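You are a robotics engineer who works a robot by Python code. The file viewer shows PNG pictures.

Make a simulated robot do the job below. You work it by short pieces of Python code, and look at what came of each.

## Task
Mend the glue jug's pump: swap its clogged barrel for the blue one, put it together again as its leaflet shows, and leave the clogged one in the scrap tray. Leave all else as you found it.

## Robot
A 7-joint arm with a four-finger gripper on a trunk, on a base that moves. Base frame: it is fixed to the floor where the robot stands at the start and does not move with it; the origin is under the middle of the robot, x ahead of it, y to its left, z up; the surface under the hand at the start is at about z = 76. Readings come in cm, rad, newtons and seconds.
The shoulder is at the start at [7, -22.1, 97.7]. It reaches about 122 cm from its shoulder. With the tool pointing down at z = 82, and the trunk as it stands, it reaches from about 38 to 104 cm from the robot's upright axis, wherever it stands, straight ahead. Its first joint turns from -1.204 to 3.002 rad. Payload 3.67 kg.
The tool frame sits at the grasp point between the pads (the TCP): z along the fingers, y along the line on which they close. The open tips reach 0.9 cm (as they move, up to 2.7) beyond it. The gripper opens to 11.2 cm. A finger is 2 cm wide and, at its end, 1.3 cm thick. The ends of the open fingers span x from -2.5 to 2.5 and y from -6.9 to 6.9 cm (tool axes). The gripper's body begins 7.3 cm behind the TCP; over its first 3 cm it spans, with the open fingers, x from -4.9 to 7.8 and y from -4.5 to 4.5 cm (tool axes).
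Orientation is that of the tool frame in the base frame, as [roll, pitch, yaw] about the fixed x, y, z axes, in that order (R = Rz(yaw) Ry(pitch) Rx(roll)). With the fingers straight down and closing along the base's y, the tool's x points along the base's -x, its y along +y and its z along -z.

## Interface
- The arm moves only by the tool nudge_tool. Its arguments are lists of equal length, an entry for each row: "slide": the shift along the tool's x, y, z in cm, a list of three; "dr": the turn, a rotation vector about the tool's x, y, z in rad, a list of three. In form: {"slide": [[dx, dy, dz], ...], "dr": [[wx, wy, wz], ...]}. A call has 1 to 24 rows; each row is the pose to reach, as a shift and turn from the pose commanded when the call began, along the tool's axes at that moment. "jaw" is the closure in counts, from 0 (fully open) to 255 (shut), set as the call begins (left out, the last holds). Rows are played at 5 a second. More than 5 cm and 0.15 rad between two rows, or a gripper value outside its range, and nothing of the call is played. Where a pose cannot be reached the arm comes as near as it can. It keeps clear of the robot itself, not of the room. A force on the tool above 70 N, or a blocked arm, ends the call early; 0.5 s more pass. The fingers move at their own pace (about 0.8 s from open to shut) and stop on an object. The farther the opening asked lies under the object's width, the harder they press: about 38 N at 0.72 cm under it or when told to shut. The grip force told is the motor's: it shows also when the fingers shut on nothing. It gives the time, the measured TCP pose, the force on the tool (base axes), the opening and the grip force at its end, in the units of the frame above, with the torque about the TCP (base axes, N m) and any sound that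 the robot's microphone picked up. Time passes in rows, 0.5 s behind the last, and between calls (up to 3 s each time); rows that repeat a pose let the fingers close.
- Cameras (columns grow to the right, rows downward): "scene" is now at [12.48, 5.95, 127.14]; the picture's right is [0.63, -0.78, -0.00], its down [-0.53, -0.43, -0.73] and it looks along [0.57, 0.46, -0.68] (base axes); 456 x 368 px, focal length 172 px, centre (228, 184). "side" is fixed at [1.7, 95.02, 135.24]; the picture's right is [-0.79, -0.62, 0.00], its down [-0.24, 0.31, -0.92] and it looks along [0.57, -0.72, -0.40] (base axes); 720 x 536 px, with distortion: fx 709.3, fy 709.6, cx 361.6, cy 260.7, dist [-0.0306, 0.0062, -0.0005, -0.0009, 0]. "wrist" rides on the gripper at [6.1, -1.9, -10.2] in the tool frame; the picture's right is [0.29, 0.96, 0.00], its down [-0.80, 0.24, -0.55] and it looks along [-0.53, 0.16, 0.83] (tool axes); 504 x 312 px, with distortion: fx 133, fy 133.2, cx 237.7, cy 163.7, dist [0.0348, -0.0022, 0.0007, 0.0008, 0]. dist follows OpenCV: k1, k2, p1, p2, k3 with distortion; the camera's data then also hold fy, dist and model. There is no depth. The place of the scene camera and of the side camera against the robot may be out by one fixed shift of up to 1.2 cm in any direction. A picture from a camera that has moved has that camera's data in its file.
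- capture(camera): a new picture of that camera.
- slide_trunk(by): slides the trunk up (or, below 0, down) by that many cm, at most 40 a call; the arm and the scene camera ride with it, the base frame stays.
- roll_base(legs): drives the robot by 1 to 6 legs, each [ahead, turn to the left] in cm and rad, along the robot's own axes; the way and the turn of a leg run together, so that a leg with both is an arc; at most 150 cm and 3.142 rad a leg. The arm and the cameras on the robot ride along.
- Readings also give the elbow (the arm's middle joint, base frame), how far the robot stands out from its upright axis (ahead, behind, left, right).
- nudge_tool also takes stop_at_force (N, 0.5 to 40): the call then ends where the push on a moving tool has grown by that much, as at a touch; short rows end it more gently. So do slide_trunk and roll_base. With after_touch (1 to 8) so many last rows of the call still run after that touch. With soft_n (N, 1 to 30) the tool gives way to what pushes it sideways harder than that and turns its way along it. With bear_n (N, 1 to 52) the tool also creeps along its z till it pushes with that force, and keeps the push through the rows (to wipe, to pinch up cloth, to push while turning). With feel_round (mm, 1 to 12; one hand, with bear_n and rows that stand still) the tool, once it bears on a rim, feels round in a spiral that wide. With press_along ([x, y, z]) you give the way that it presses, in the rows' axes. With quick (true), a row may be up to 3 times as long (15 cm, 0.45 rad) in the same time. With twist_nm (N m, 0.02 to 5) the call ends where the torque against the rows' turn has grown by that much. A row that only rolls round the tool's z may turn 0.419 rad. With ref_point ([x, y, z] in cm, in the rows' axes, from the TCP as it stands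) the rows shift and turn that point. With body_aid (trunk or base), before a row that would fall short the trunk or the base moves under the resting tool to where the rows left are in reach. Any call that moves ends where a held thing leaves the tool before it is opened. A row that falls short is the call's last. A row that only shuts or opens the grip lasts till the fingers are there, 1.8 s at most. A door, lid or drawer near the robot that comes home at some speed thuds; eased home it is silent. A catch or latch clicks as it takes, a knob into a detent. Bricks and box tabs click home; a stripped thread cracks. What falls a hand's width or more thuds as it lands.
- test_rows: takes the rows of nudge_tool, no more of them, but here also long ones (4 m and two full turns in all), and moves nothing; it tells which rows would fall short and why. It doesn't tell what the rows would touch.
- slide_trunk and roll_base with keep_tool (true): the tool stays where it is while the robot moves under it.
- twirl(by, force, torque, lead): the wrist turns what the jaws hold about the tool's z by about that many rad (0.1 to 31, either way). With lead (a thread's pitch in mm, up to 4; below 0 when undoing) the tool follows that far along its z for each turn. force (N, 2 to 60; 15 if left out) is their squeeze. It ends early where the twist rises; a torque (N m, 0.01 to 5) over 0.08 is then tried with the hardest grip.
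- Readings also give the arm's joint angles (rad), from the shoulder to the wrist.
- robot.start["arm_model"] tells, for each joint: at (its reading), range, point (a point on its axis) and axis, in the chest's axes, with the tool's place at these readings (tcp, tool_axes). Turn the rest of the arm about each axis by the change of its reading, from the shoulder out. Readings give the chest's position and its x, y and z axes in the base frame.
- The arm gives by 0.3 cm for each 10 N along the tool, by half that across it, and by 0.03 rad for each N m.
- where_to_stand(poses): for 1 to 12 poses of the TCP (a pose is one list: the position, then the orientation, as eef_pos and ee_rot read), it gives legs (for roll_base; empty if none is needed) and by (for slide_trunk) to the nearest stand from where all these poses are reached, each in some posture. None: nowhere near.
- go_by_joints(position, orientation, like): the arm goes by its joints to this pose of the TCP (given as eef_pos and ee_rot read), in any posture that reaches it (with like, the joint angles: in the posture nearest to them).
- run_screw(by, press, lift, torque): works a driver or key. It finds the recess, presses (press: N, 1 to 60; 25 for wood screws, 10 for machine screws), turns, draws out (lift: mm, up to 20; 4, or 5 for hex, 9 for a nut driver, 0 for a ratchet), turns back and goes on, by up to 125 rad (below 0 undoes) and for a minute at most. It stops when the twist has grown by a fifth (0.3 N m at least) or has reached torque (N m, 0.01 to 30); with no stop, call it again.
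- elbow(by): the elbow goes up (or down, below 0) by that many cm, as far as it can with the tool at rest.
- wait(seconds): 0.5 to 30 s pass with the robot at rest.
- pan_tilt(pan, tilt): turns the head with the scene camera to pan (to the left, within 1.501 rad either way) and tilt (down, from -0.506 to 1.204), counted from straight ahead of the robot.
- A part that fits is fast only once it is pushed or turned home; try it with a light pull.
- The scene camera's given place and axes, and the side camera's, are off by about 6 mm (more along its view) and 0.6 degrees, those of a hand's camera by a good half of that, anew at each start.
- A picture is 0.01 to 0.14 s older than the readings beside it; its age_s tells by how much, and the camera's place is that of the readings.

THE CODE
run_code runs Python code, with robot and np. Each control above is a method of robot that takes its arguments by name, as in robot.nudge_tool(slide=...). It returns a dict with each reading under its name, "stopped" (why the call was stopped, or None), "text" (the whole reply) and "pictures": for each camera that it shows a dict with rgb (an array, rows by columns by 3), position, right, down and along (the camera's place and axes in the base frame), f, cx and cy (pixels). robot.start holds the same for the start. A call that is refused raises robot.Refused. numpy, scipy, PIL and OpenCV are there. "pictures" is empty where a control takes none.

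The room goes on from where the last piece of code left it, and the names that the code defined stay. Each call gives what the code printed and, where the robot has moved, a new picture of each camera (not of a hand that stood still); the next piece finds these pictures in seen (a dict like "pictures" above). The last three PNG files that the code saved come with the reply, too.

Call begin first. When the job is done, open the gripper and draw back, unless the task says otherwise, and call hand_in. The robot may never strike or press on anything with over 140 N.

Request:
begin()

```text
The code runs in /workdir/runs/start0.
time_s: 0.0
eef_pos: [60.72, -18.81, 114.4]
ee_rot: [-3.14, 0.0, -3.14]
contact_force: [0.4, -0.1, -0.7]
wrist_torque: [-0.03, -0.02, 0.0]
width: 11.17
grasp_force: 0.0
joint angles: [2.96, 0.41, 0.45, 1.841, -0.459, -1.335, 0.529]
elbow: [19.0, -41.5, 144.68]
trunk travel left (down, up): [-42.5, 41.5]
robot x, y, heading: [-0.05, 0.12, -0.006]
stands out: [66.7, 28.0, 30.0, 50.5]
chest position: [-0.08, -0.06, 97.71]
chest axes: [[1.0, 0.0, -0.0001], [0.0, 1.0, 0.0004], [0.0001, -0.0004, 1.0]]
head pan, tilt: [0.675, 0.754]
at 0 s; pictures: scene, wrist, side
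```

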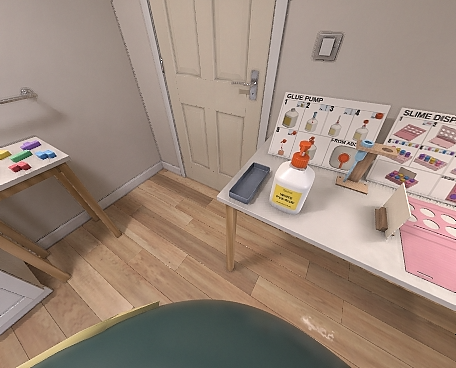

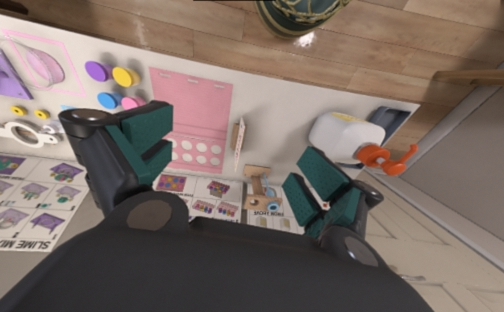

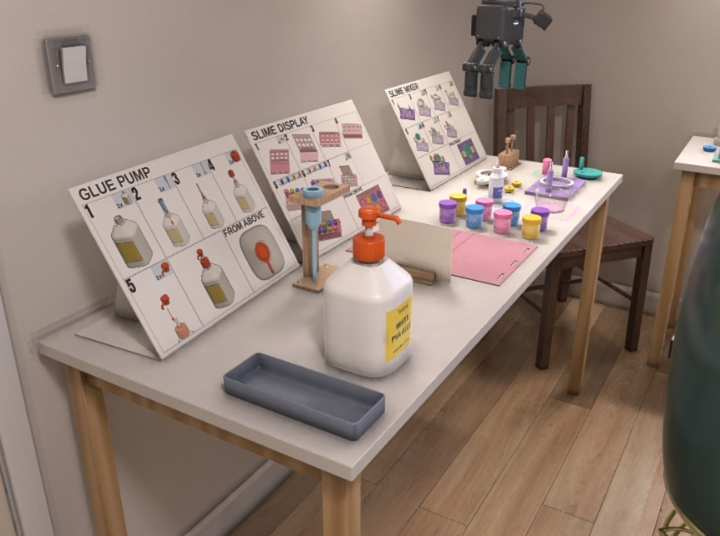

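```python
from PIL import Image
import cv2, json
print({k:(v if k not in('pictures',) else list(v.keys())) for k,v in robot.start.items()})
P=robot.start['pictures']
for k,v in P.items(): print(k,{a:b for a,b in v.items() if a!='rgb'})
def crop(rgb,box,s,name):
    im=Image.fromarray(rgb).crop(box); im=im.resize((int(im.width*s),int(im.height*s)),Image.BICUBIC); im.save(name)
crop(P['side']['rgb'],(60,120,320,370),4,'a.png')
crop(P['side']['rgb'],(270,160,470,400),4,'b.png')
crop(P['scene']['rgb'],(220,80,420,240),5,'c.png')
```

```text
{'stopped': None, 'text': 'time_s: 0.0\neef_pos: [60.72, -18.81, 114.4]\nee_rot: [-3.14, 0.0, -3.14]\ncontact_force: [0.4, -0.1, -0.7]\nwrist_torque: [-0.03, -0.02, 0.0]\nwidth: 11.17\ngrasp_force: 0.0\njoint angles: [2.96, 0.41, 0.45, 1.841, -0.459, -1.335, 0.529]\nelbow: [19.0, -41.5, 144.68]\ntrunk travel left (down, up): [-42.5, 41.5]\nrobot x, y, heading: [-0.05, 0.12, -0.006]\nstands out: [66.7, 28.0, 30.0, 50.5]\nchest position: [-0.08, -0.06, 97.71]\nchest axes: [[1.0, 0.0, -0.0001], [0.0, 1.0, 0.0004], [0.0001, -0.0004, 1.0]]\nhead pan, tilt: [0.675, 0.754]', 'time_s': 0.0, 'eef_pos': [60.72, -18.81, 114.4], 'ee_rot': [-3.14, 0.0, -3.14], 'contact_force': [0.4, -0.1, -0.7], 'wrist_torque': [-0.03, -0.02, 0.0], 'width': 11.17, 'grasp_force': 0.0, 'joint angles': [2.96, 0.41, 0.45, 1.841, -0.459, -1.335, 0.529], 'elbow': [19.0, -41.5, 144.68], 'trunk travel left (down, up)': [-42.5, 41.5], 'robot x, y, heading': [-0.05, 0.12, -0.006], 'stands out': [66.7, 28.0, 30.0, 50.5], 'chest position': [-0.08, -0.06, 97.71], 'chest axes': [[1.0, 0.0, -0.0001], [0.0, 1.0, 0.0004], [0.0001, -0.0004, 1.0]], 'head pan, tilt': [0.675, 0.754], 'pictures': ['scene', 'wrist', 'side'], 'arm_model': {'at': [2.96008, 0.40945, 0.44977, 1.84132, -0.45937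, -1.33483, 0.52901], 'range': [[-1.15192, 2.96706], [-0.40143, 2.56563], [-2.56563, 2.56563], [0.03491, 2.51327], [-2.86234, 2.86234], [-2.00713, 2.00713], [-3.00197, 3.00197]], 'point': [[6.99, -13.58, 0.01], [6.99, -22.11, 0.02], [9.57, -28.32, 14.09], [18.95, -41.34, 46.97], [33.32, -34.82, 46.57], [60.72, -18.8, 38.93], [60.72, -18.81, 33.43]], 'axis': [[0.0, -1.0, 0.0004], [0.9836, -0.0001, -0.1805], [0.1655, -0.3978, 0.9024], [-0.3629, 0.8263, 0.4308], [0.8394, 0.4906, -0.2338], [0.5046, -0.8633, 0.0003], [0.0001, -0.0003, -1.0]], 'slides': [False, False, False, False, False, False, False], 'tcp': [60.72, -18.81, 16.78], 'tool_axes': [[-1.0, 0.0, -0.0001], [0.0, 1.0, -0.0003], [0.0001, -0.0003, -1.0]]}}
scene {'position': array([ 12.48,   5.95, 127.14]), 'right': array([ 6.255e-01, -7.802e-01, -4.000e-04]), 'down': array([-0.5338, -0.4276, -0.7295]), 'along': array([ 0.569 ,  0.4565, -0.684 ]), 'f': 171.7, 'cx': 228.0, 'cy': 184.0, 'age_s': 0.035}
wrist {'position': array([ 54.55, -20.8 , 124.52]), 'right': array([-0.2873,  0.9578,  0.001 ]), 'down': array([0.798 , 0.2388, 0.5533]), 'along': array([ 0.5297,  0.1598, -0.833 ]), 'f': 133.0, 'cx': 237.7, 'cy': 163.7, 'fy': 133.2, 'dist': array([ 0.0348, -0.0022,  0.0007,  0.0008,  0.    ]), 'model': 'radial', 'age_s': 0.039}
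side {'position': array([  1.7 ,  95.02, 135.24]), 'right': array([-0.788 , -0.6157,  0.    ]), 'down': array([-0.2432,  0.3113, -0.9186]), 'along': array([ 0.5656, -0.7239, -0.3951]), 'f': 709.3, 'cx': 361.6, 'cy': 260.7, 'fy': 709.6, 'dist': array([-0.0306,  0.0062, -0.0005, -0.0009,  0.    ]), 'model': 'radial', 'age_s': 0.057}
at 0 s; pictures: a.png, b.png, c.png
```

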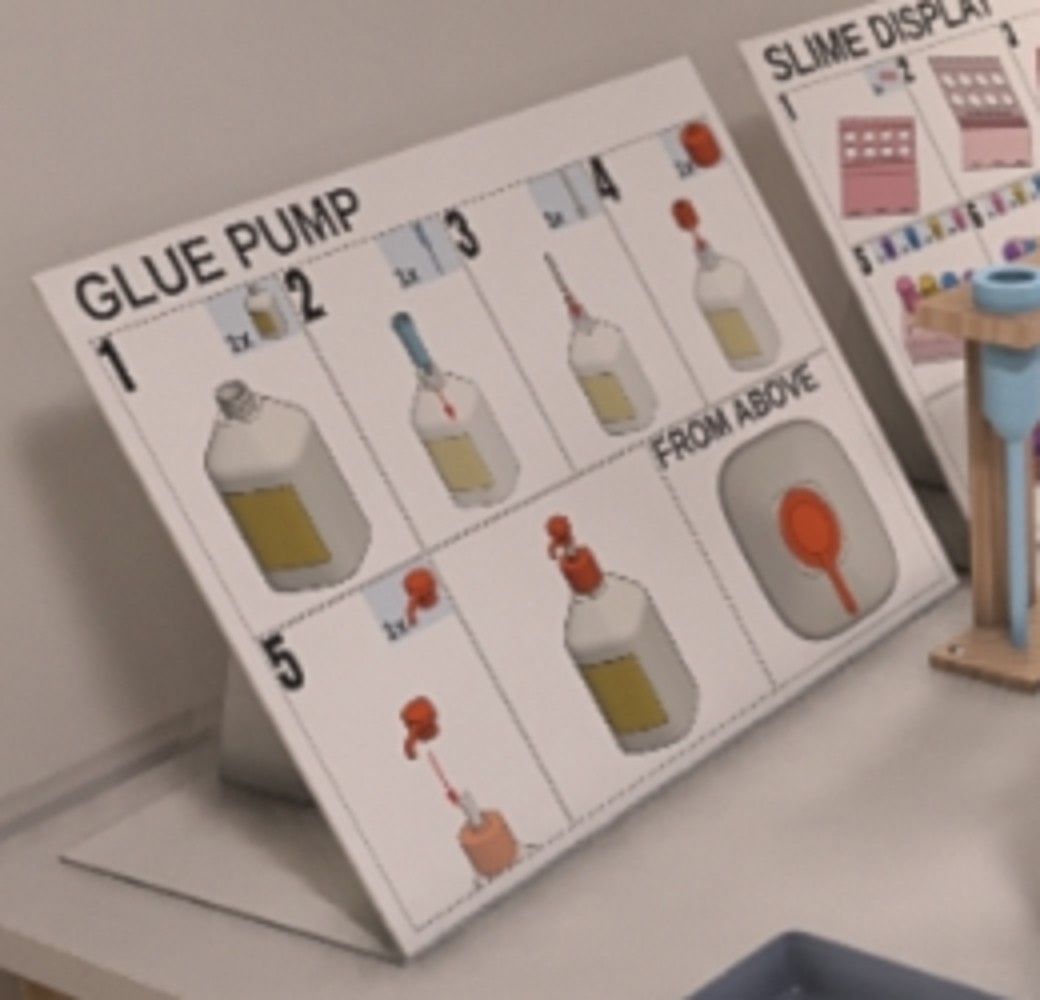

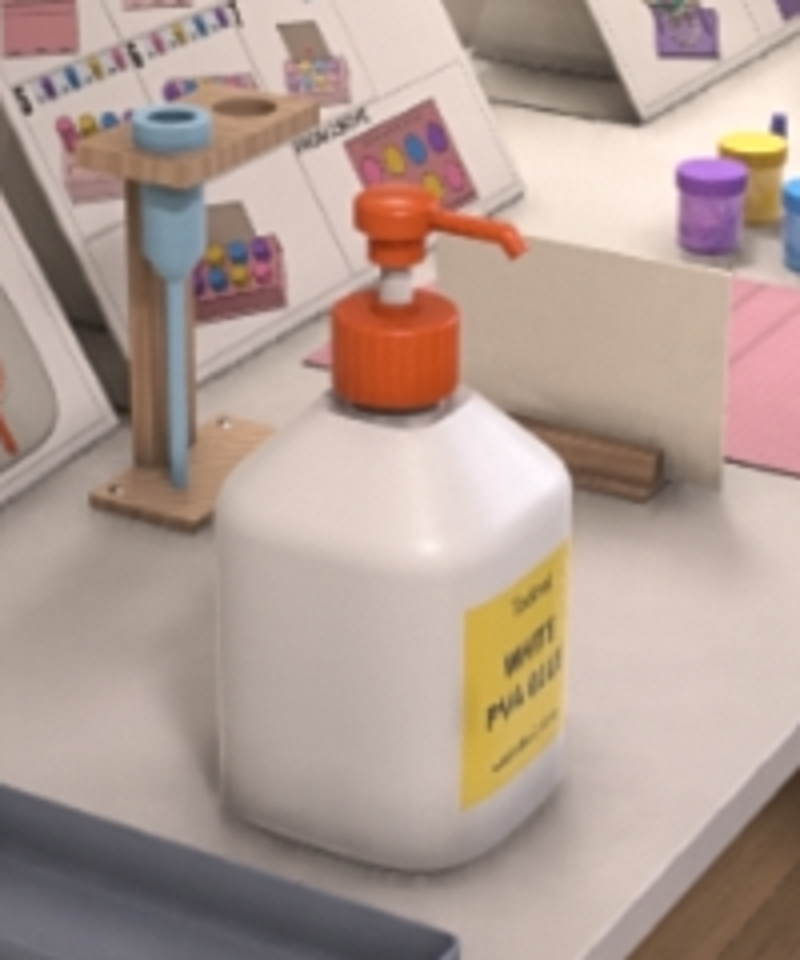

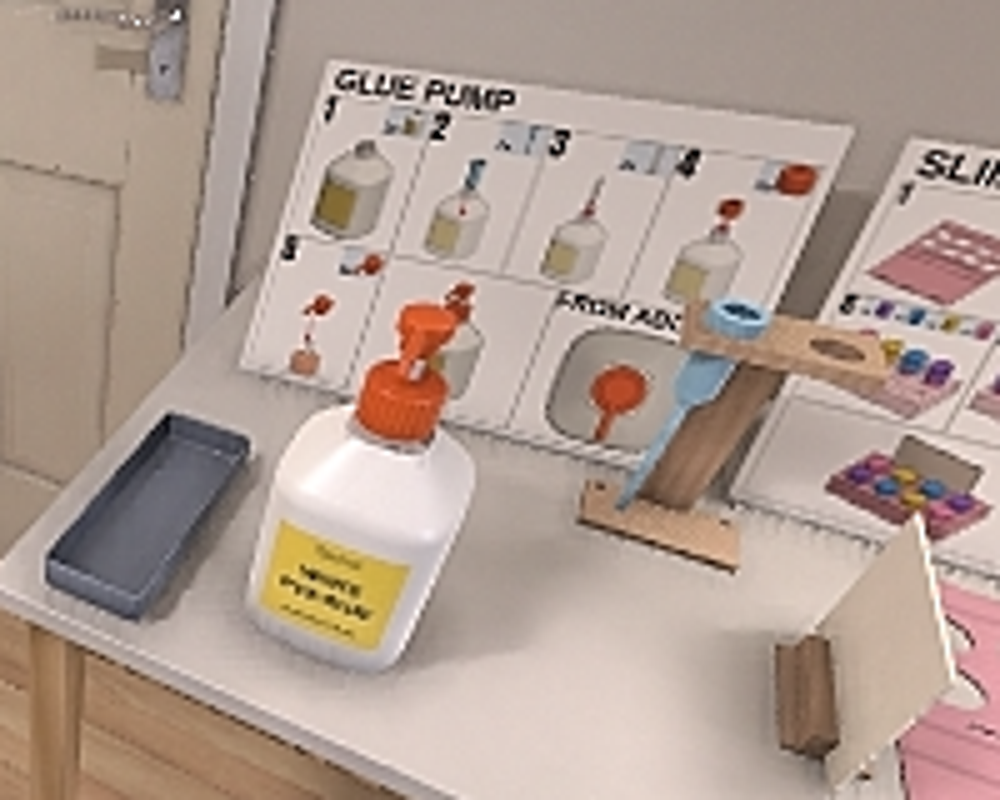

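```python
from scipy.spatial.transform import Rotation as Rot
def ray(c,u,v):
    fx=c['f']; fy=c.get('fy',fx)
    if 'dist' in c:
        K=np.array([[fx,0,c['cx']],[0,fy,c['cy']],[0,0,1]])
        p=cv2.undistortPoints(np.array([[[u,v]]],float),K,np.array(c['dist'],float))[0,0]
    else: p=[(u-c['cx'])/fx,(v-c['cy'])/fy]
    d=np.array(c['along'])+p[0]*np.array(c['right'])+p[1]*np.array(c['down'])
    return np.array(c['position'],float),d/np.linalg.norm(d)
def proj(c,X):
    X=np.atleast_2d(np.array(X,float))-c['position']
    Y=np.c_[X@c['right'],X@c['down'],X@c['along']]
    K=np.array([[c['f'],0,c['cx']],[0,c.get('fy',c['f']),c['cy']],[0,0,1]])
    p,_=cv2.projectPoints(Y,np.zeros(3),np.zeros(3),K,np.array(c.get('dist',np.zeros(5)),float))
    return p[:,0].squeeze()
def tri(obs):
    A=np.zeros((3,3));b=np.zeros(3);rs=[]
    for c,u,v in obs:
        o,d=ray(c,u,v);M=np.eye(3)-np.outer(d,d);A+=M;b+=M@o;rs.append((o,M))
    X=np.linalg.solve(A,b)
    return X.round(2),[round(float(np.linalg.norm(M@(X-o))),2) for o,M in rs]
def onz(c,u,v,z):
    o,d=ray(c,u,v);return (o+d*(z-o[2])/d[2]).round(2)
S=P['side'];C=P['scene'];W=P['wrist']
sb=lambda x,y:(S,270+x/4-.5,160+y/4-.5)
cc=lambda x,y:(C,220+x/5-.5,80+y/5-.5)
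print('head top',tri([sb(396,197),cc(428,315)]))
print('collar top',tri([sb(396,303),cc(405,378)]))
print('blue top',tri([sb(172,116),cc(740,311)]))
print('blue tip',tri([sb(179,487),cc(622,505)]))
print('hole2',tri([sb(244,106),cc(838,349)]))
print('table corner',tri([(S,352,472),cc(0,575)]))
for n,p in dict(t1=(222,390),t2=(260,367),t3=(384,413),t4=(355,440),corner=(352,472),c2=(37,342),leaf1=(161,360),leaf2=(300,266),card=(450,283),far=(622,174)).items(): print(n,onz(S,*p,76))
# rectify leaflet
src=np.float32([[68.5,188.5],[232,134],[300,266],[161,360]]); dst=np.float32([[0,0],[1200,0],[1200,900],[0,900]])
H=cv2.getPerspectiveTransform(src,dst)
Image.fromarray(cv2.warpPerspective(S['rgb'],H,(1200,900),flags=cv2.INTER_CUBIC)).save('a.png')
crop(W['rgb'],(220,80,440,240),5,'b.png')
```

```text
head top (array([ 61.83,  16.54, 101.27]), [0.24, 0.24])
collar top (array([61.74, 16.59, 97.02]), [0.13, 0.13])
blue top (array([86.35,  1.55, 95.98]), [0.3, 0.3])
blue tip (array([86.85,  1.38, 76.98]), [0.4, 0.4])
hole2 (array([87.41, -4.79, 94.75]), [0.34, 0.34])
table corner (array([47.57, 39.  , 75.37]), [0.67, 0.67])
t1 [72.91 37.59 76.  ]
t2 [73.08 29.55 76.  ]
t3 [50.52 27.4  76.  ]
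t4 [49.95 34.68 76.  ]
corner [46.26 39.93 76.  ]
c2 [108.12  47.17  76.  ]
leaf1 [87.03 37.86 76.  ]
leaf2 [94.87 -3.44 76.  ]
card [ 65.92 -15.48  76.  ]
far [  65.6  -112.55   76.  ]
at 0 s; pictures: a.png, b.png
```

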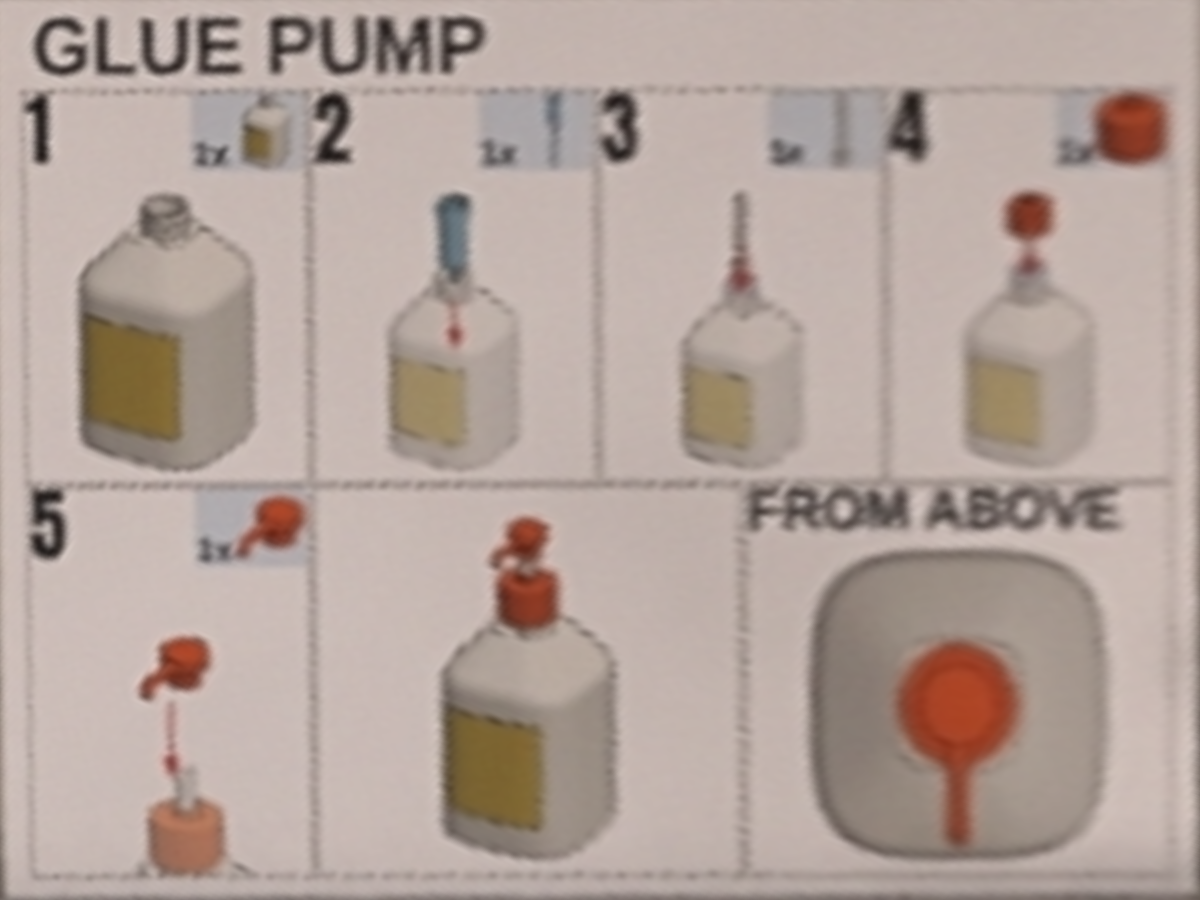

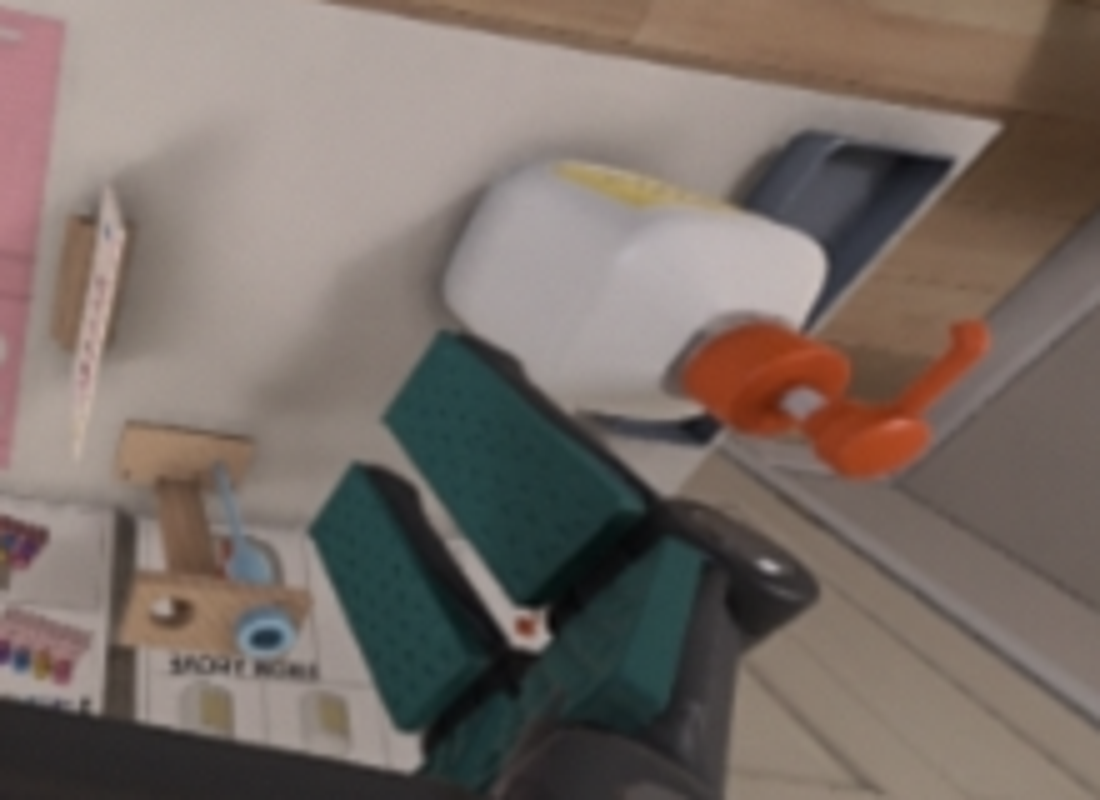

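```python
last=robot.start
def upd(r):
    global last
    last=r; return r
def pose(r=None):
    r=r or last
    return np.array(r['eef_pos'],float),Rot.from_euler('xyz',r['ee_rot']).as_matrix()
R0=np.array([[-1,0,0],[0,1,0],[0,0,-1.]])
def Rz(a): return Rot.from_euler('z',a).as_matrix()
def Ry(a): return Rot.from_euler('y',a).as_matrix()
def Rx(a): return Rot.from_euler('x',a).as_matrix()
def show(r,extra=''):
    print(extra,'t',r['time_s'],'pos',r['eef_pos'],'rot',r['ee_rot'],'F',r['contact_force'],'T',r['wrist_torque'],'w',r['width'],'g',r['grasp_force'],'stop',r['stopped'])
    known=('time_s','eef_pos','ee_rot','contact_force','wrist_torque','width','grasp_force','joint angles','elbow','trunk travel','robot x','stands out','chest ','head pan')
    for l in r['text'].split('\n'):
        if not l.startswith(known) and l.strip(): print('    >',l)
def rows_to(p,R=None,step=3.0,astep=0.1,frm=None):
    p0,Rc=frm if frm is not None else pose()
    if R is None: R=Rc
    d=Rc.T@(np.array(p,float)-p0); w=Rot.from_matrix(Rc.T@R).as_rotvec()
    n=max(1,int(np.ceil(max(np.linalg.norm(d)/step,np.linalg.norm(w)/astep))))
    return d,w,n
def goto(p,R=None,step=3.0,astep=0.1,quiet=False,**kw):
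    if R is None: R=pose()[1]
    while True:
        d,w,n=rows_to(p,R,step,astep)
        m=min(n,24)
        r=upd(robot.nudge_tool(slide=[(d*(i+1)/n).tolist() for i in range(m)],dr=[(w*(i+1)/n).tolist() for i in range(m)],**kw))
        if n<=24 or r['stopped']: break
    if not quiet or r['stopped']: show(r)
    return r
def rel(dv,step=1.0,w=(0,0,0),astep=0.1,hold=0,quiet=False,**kw):
    # shift in base axes from the commanded pose
    Rc=pose()[1]; d=Rc.T@np.array(dv,float); w=Rc.T@np.array(w,float)
    n=max(1,int(np.ceil(max(np.linalg.norm(d)/step,np.linalg.norm(w)/astep)-1e-6)))
    fr=[(i+1)/n for i in range(n)]+[1]*hold
    r=upd(robot.nudge_tool(slide=[(d*f).tolist() for f in fr],dr=[(w*f).tolist() for f in fr],**kw))
    if not quiet or r['stopped']: show(r)
    return r
def jaw(j,n=5,**kw):
    r=upd(robot.nudge_tool(slide=[[0,0,0]]*n,dr=[[0,0,0]]*n,jaw=int(j),**kw)); show(r,'jaw'); return r
def test(p,R=None):
    d,w,n=rows_to(p,R)
    r=robot.test_rows(slide=[d.tolist()],dr=[w.tolist()]); print(p,r['text'])
def cap(c): return robot.capture(camera=c)['pictures'][c]
for p in [(61.8,16.6,120),(61.8,16.6,96),(86.4,1.5,120),(86.4,1.5,95),(87.4,-4.8,100)]: test(p,R0)
goto((61.8,0,116),R0)
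goto((61.8,16.6,112),R0)
print(last['text'])
```

```text
(61.8, 16.6, 120) every row is in reach
(61.8, 16.6, 96) every row is in reach
(86.4, 1.5, 120) every row is in reach
(86.4, 1.5, 95) every row is in reach
(87.4, -4.8, 100) every row is in reach
 t 1.9 pos [61.86, -0.17, 116.05] rot [-3.138, -0.002, -3.14] F [0.1, -0.5, -0.8] T [0.01, -0.02, -0.02] w 11.17 g 0.1 stop None
    > joints allow a turn about the tool's z of: [2.443, -4.363]
 t 3.6 pos [61.99, 16.69, 111.97] rot [-3.138, 0.0, -3.14] F [0.0, -0.9, -1.3] T [0.04, -0.04, -0.02] w 11.17 g 0.0 stop None
    > joints allow a turn about the tool's z of: [1.92, -4.538]
time_s: 3.6
eef_pos: [61.99, 16.69, 111.97]
ee_rot: [-3.138, 0.0, -3.14]
contact_force: [0.0, -0.9, -1.3]
wrist_torque: [0.04, -0.04, -0.02]
width: 11.17
grasp_force: 0.0
joint angles: [2.656, 0.031, 0.909, 1.552, -0.41, -1.323, 0.951]
elbow: [33.44, -20.83, 142.77]
joints allow a turn about the tool's z of: [1.92, -4.538]
trunk travel left (down, up): [-42.5, 41.5]
robot x, y, heading: [-0.05, 0.12, -0.006]
stands out: [68.1, 28.0, 30.0, 30.6]
chest position: [-0.1, -0.03, 97.72]
chest axes: [[1.0, -0.0002, 0.0002], [0.0002, 1.0, 0.0001], [-0.0002, -0.0001, 1.0]]
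head pan, tilt: [0.675, 0.754]
at 4 s; pictures: scene, wrist, side
```

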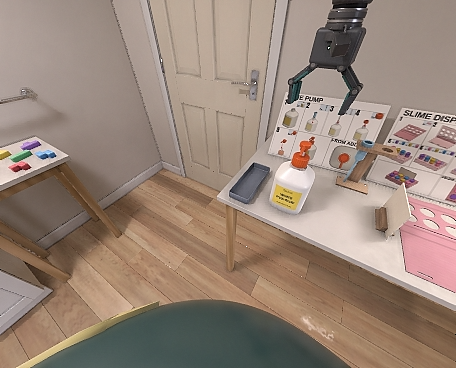

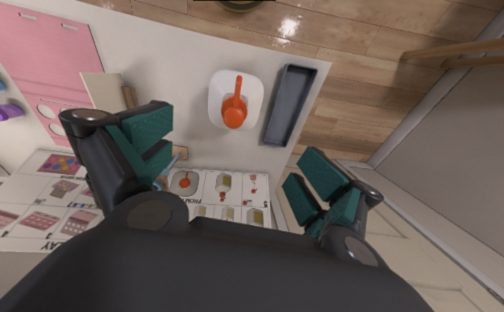

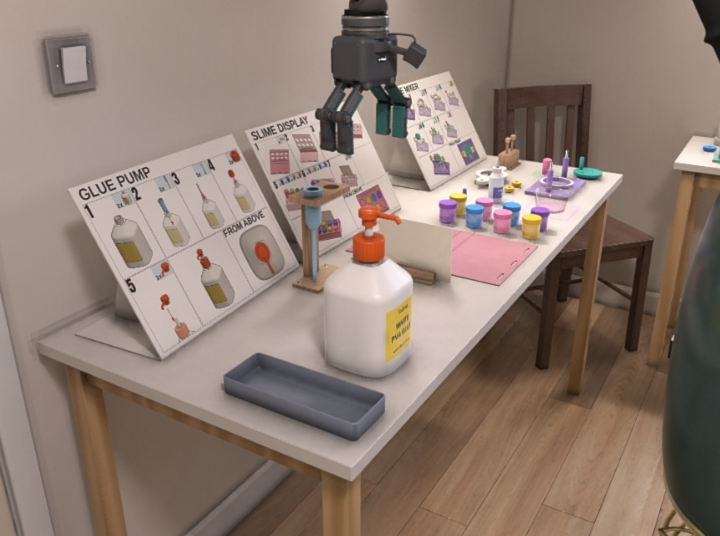

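```python
r=robot.pan_tilt(pan=0.2,tilt=0.55); upd(r)
jaw(255,7)
a=cap('side');b=cap('wrist')
crop(a['rgb'],(310,40,430,180),7,'a.png'); crop(b['rgb'],(130,60,350,260),5,'b.png')
for j in (200,160,120,80): jaw(j,5)
jaw(0,6)
views=[]
for yaw in (-1.5,0,1.5):
    goto((61.8,16.6,106),Rz(yaw)@R0,astep=0.14)
    robot.wait(seconds=0.5)
    views.append((cap('wrist'),pose()))
goto((61.8,16.6,106),R0,astep=0.14)
ims=[np.array(Image.fromarray(v[0]['rgb']).crop((170,40,310,200)).resize((560,640),Image.BICUBIC)) for v in views]
Image.fromarray(np.hstack(ims)).save('c.png')
```

```text
jaw t 7.0 pos [62.11, 16.69, 111.97] rot [3.142, -0.002, -3.14] F [0.2, -0.4, 0.1] T [-0.03, 0.02, -0.01] w 0.0 g 30.3 stop None
    > mean force: [-0.16, -0.02, 0.02]
    > joints allow a turn about the tool's z of: [1.745, -4.538]
jaw t 8.4 pos [62.02, 16.66, 111.98] rot [3.142, -0.002, -3.14] F [0.4, -0.2, 1.0] T [-0.01, 0.02, 0.0] w 2.38 g 0.0 stop None
    > mean force: [-0.07, 0.0, 0.11]
    > joints allow a turn about the tool's z of: [1.745, -4.538]
jaw t 9.8 pos [62.1, 16.78, 111.85] rot [3.142, -0.002, -3.14] F [-0.2, 0.1, -0.6] T [0.02, 0.0, 0.04] w 4.19 g 0.1 stop None
    > mean force: [-0.15, 0.0, -0.01]
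    > joints allow a turn about the tool's z of: [1.745, -4.538]
jaw t 11.2 pos [62.12, 16.77, 111.84] rot [3.142, -0.002, -3.14] F [-0.2, -0.5, 0.6] T [-0.02, -0.03, -0.02] w 5.91 g 0.0 stop None
    > mean force: [-0.2, -0.11, 0.33]
    > joints allow a turn about the tool's z of: [1.745, -4.538]
jaw t 12.6 pos [62.14, 16.75, 111.82] rot [3.142, -0.002, -3.14] F [0.4, -0.8, -0.4] T [-0.03, 0.0, 0.0] w 7.68 g 0.1 stop None
    > mean force: [0.06, 0.02, 0.13]
    > joints allow a turn about the tool's z of: [1.745, -4.538]
jaw t 14.2 pos [62.13, 16.83, 111.9] rot [3.142, -0.002, -3.14] F [-0.4, -0.3, -0.1] T [0.01, 0.02, 0.0] w 11.18 g 0.1 stop None
    > mean force: [0.13, -0.23, 0.19]
    > joints allow a turn about the tool's z of: [1.745, -4.538]
 t 17.0 pos [61.69, 16.4, 106.22] rot [3.14, -0.005, 1.633] F [0.4, -0.1, -0.6] T [0.03, -0.01, 0.01] w 11.18 g 0.0 stop None
    > joints allow a turn about the tool's z of: [0.698, -5.934]
 t 20.2 pos [61.67, 16.84, 106.01] rot [-3.14, 0.003, -3.138] F [0.2, 0.1, 0.4] T [0.0, 0.0, -0.01] w 11.18 g 0.0 stop None
    > joints allow a turn about the tool's z of: [2.269, -4.538]
 t 23.3 pos [61.69, 16.36, 106.07] rot [3.139, 0.005, -1.64] F [0.2, 0.0, 0.3] T [0.0, 0.0, 0.01] w 11.18 g 0.2 stop None
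    > joints allow a turn about the tool's z of: [3.665, -2.967]
 t 26.5 pos [61.83, 16.84, 105.87] rot [3.141, 0.004, 3.138] F [-0.6, -0.1, 0.1] T [-0.04, -0.01, -0.01] w 11.18 g 0.1 stop None
    > joints allow a turn about the tool's z of: [2.269, -4.538]
at 26 s; pictures: scene, wrist, side, a.png, b.png, c.png
```

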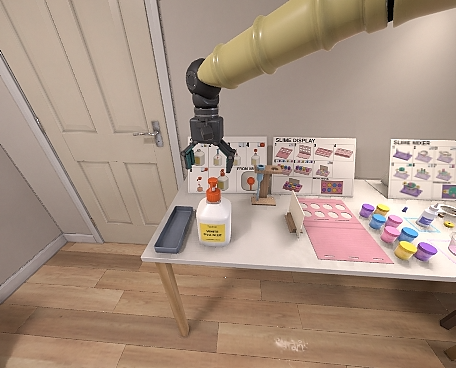

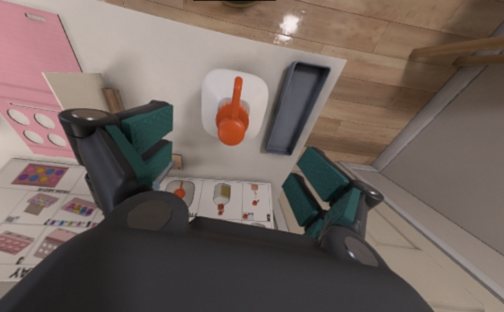

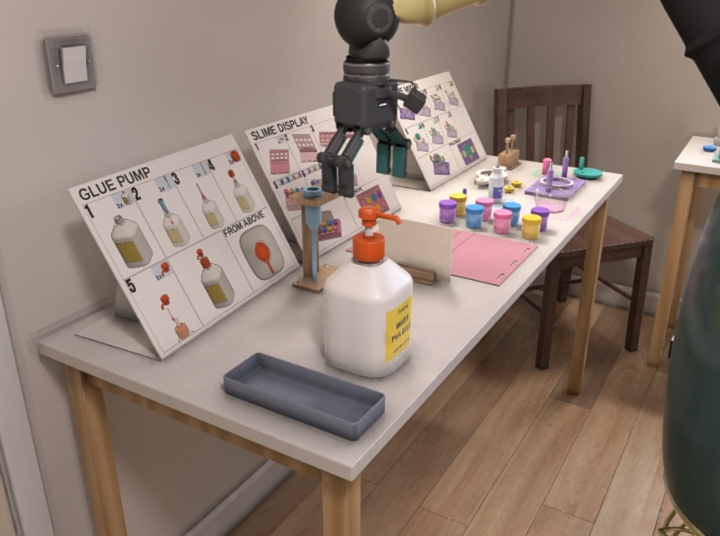

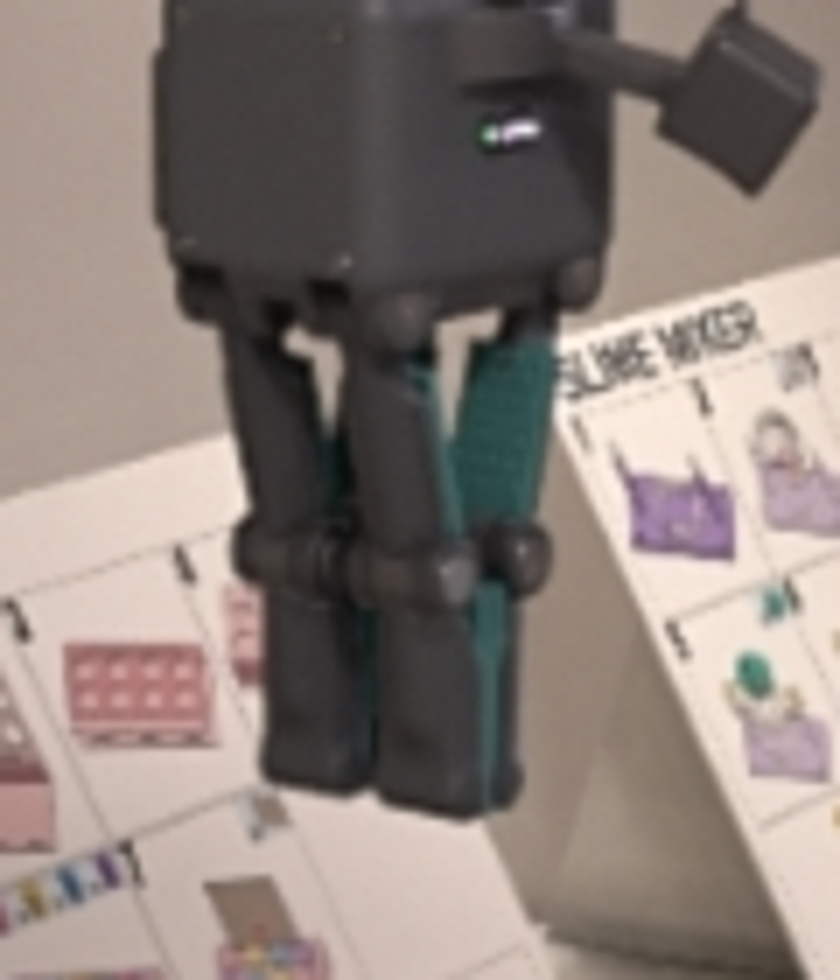

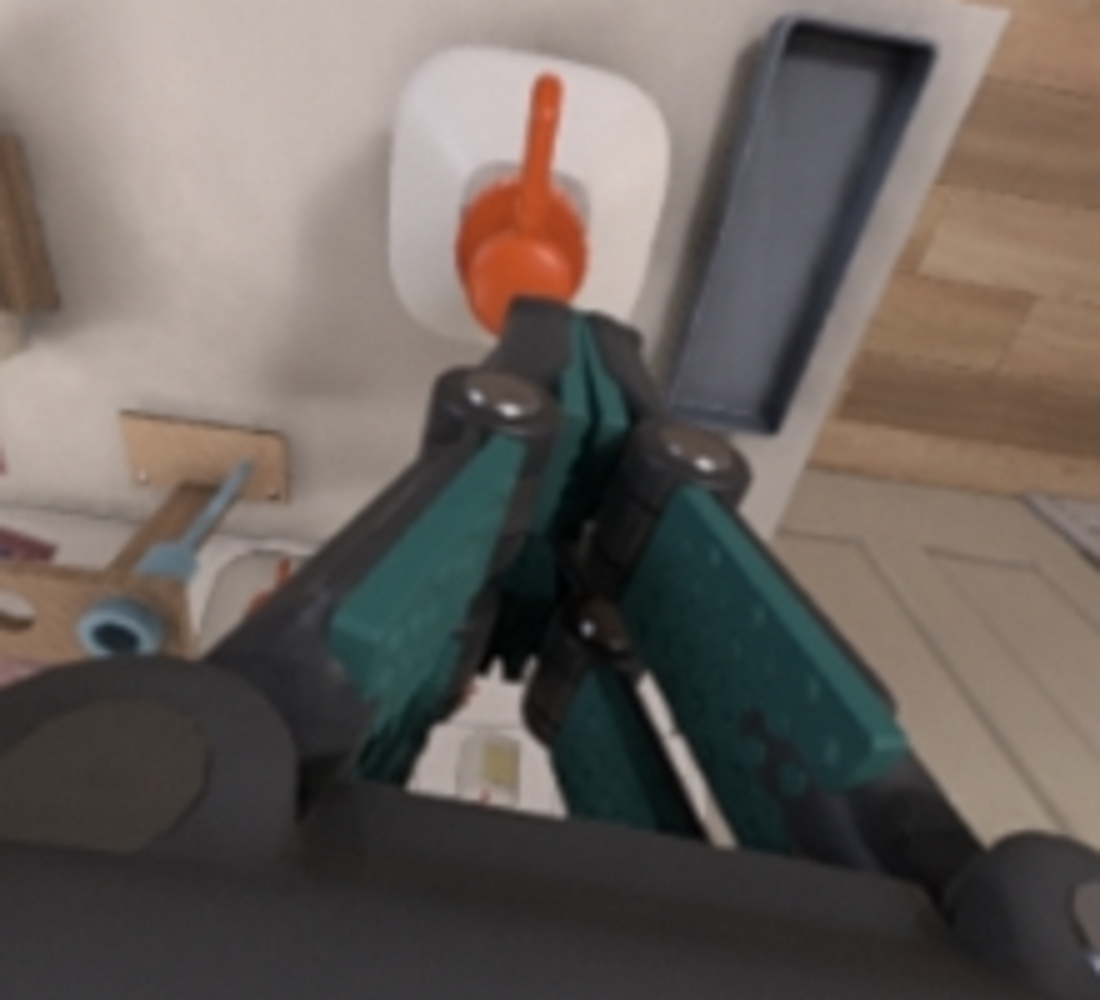

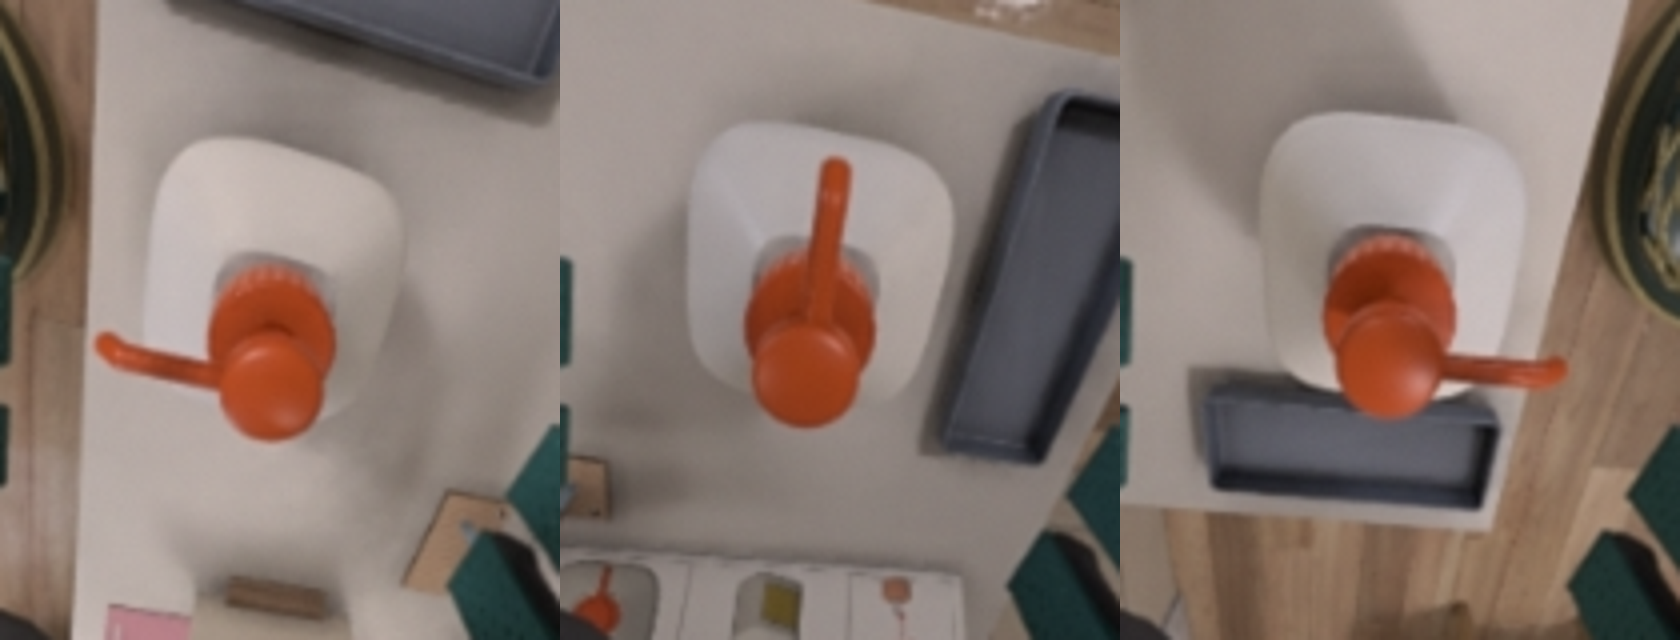

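```python
f=lambda i,x,y:(views[i][0],170+(x-560*i)/4-.5,40+y/4-.5)
print('head top',tri([f(0,271,391),f(1,806,378),f(2,1388,370)]))
print('spout tip',tri([f(0,108,346),f(1,836,170),f(2,1553,370)]))
for v in views: print(v[0]['position'],v[1][0], v[1][1].T@(v[0]['position']-v[1][0]))
S2=seen['side']
# heights along the axis from the side camera
def axis_pt(c,u,v,xy):
    o,d=ray(c,u,v); t=((np.array(xy)-o[:2])@d[:2])/(d[:2]@d[:2]); X=o+t*d
    return X.round(2), t
crop(S2['rgb'],(335,190,415,280),11,'a.png')
crop(S2['rgb'],(280,170,360,300),8,'b.png')
X,t=axis_pt(S,369,235,(61.8,16.6)); print(X,t,'cm/px',t/709)
X,t=axis_pt(S,313,190,(86.4,1.5)); print(X,t,'cm/px',t/709)
```

```text
head top (array([61.82, 16.02, 99.61]), [0.14, 0.15, 0.22])
spout tip (array([56.21, 15.25, 98.54]), [0.11, 0.1, 0.2])
[ 59.28  22.45 116.49] [ 61.69  16.4  106.22] [  6.23938578  -2.01293978 -10.24215009]
[ 55.44  14.88 116.05] [ 61.67  16.84 106.01] [  6.20685336  -1.95362267 -10.05556711]
[ 63.19  10.09 116.17] [ 61.69  16.36 106.07] [  6.10069266  -1.90369867 -10.13559966]
[61.66 16.49 96.92] 105.97049665525941 cm/px 0.14946473435156477
[86.28  1.39 95.36] 132.32662255910253 cm/px 0.186638395711005
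at 26 s; pictures: a.png, b.png
```

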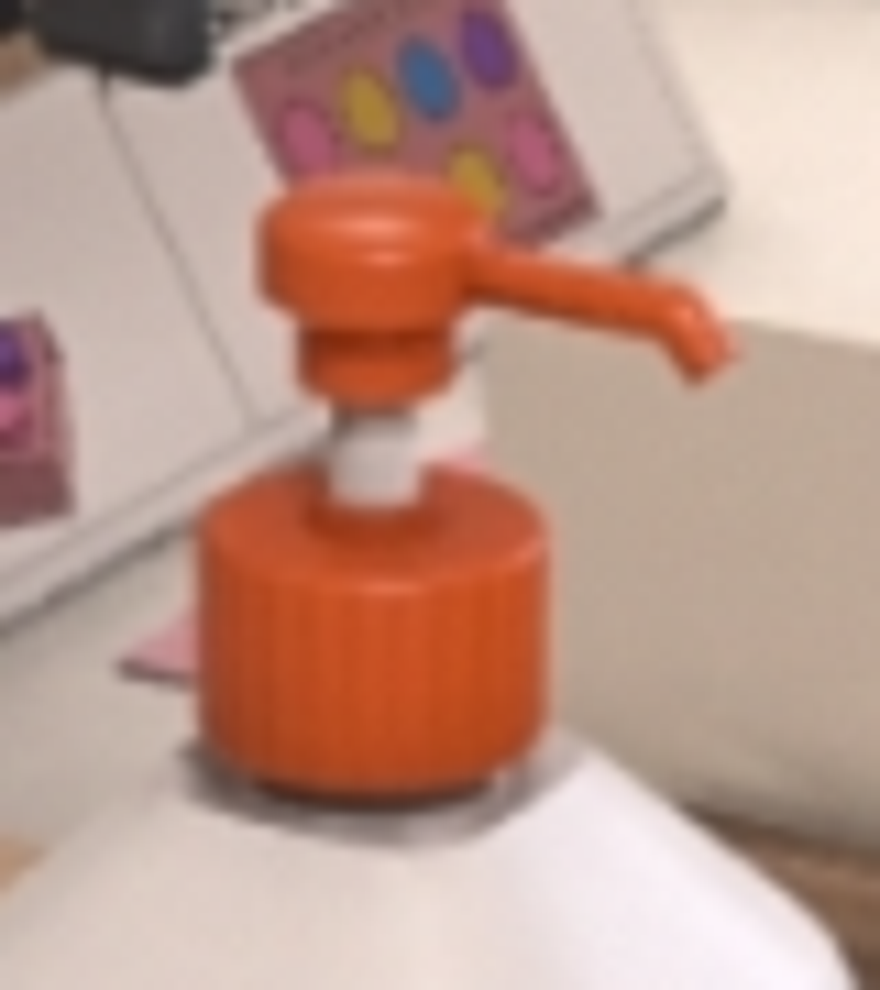

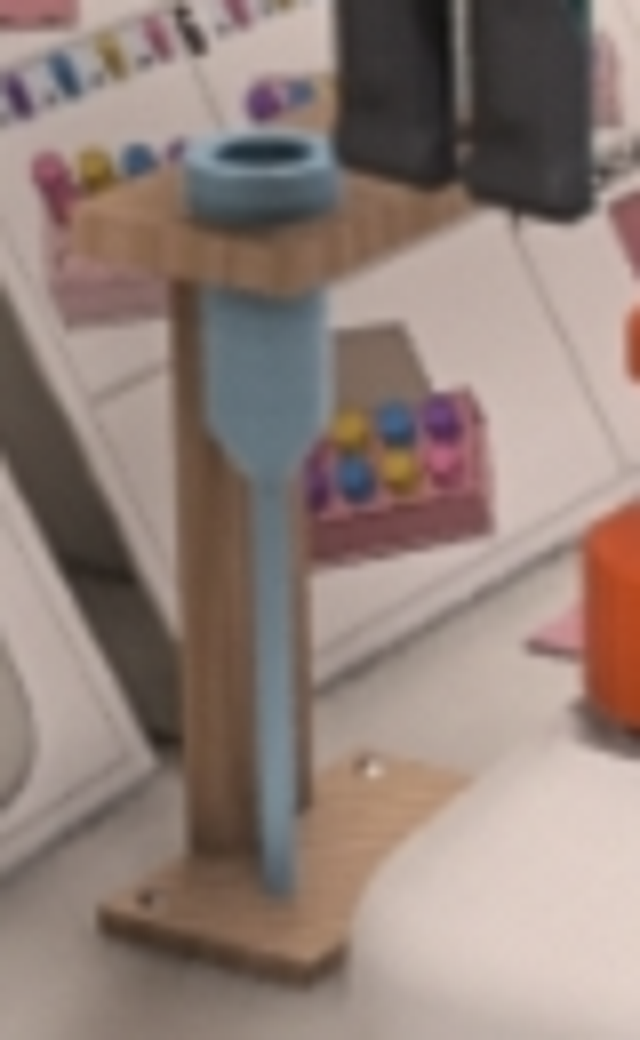

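```python
def snap(tag=None):
    r=upd(robot.wait(seconds=0.5)); c=cap('wrist'); return c
cal=[v[0] for v in views]+[seen['wrist']]
calside=[]
plan=[((61.8,16.6,110),Ry(-0.3)@R0),((66,12,110),Rx(0.3)@R0),((70,10,110),Rz(0.8)@R0),((72,6,108),Rz(1.5)@R0),((78,4,108),Rz(0.7)@Ry(0.25)@R0),
((84,1.5,106),R0),((86.4,1.5,102),R0),((86.6,-4.8,102),R0),((84,0,106),Rz(-0.8)@R0),((80,-2,107),Rz(-1.5)@R0),((74,0,108),Rz(-0.7)@Rx(-0.3)@R0),((72,2,104),R0),((72,16,110),R0)]
for p,R in plan:
    r=goto(p,R,astep=0.14,quiet=True)
    if r['stopped']: break
    cal.append(snap()); calside.append((cap('side'),pose()))
print(len(cal)); show(last)
ims=[c['rgb'] for c in cal[4:16]]
Image.fromarray(np.vstack([np.hstack(ims[i:i+3]) for i in range(0,12,3)])).save('a.png')
```

```text
17
 t 52.4 pos [71.92, 16.22, 109.74] rot [3.141, 0.001, -3.14] F [-0.6, 0.7, -0.1] T [0.0, 0.01, -0.04] w 11.18 g 0.0 stop None
    > mean force: [-0.56, -0.12, -0.04]
at 52 s; pictures: scene, wrist, side, a.png
```

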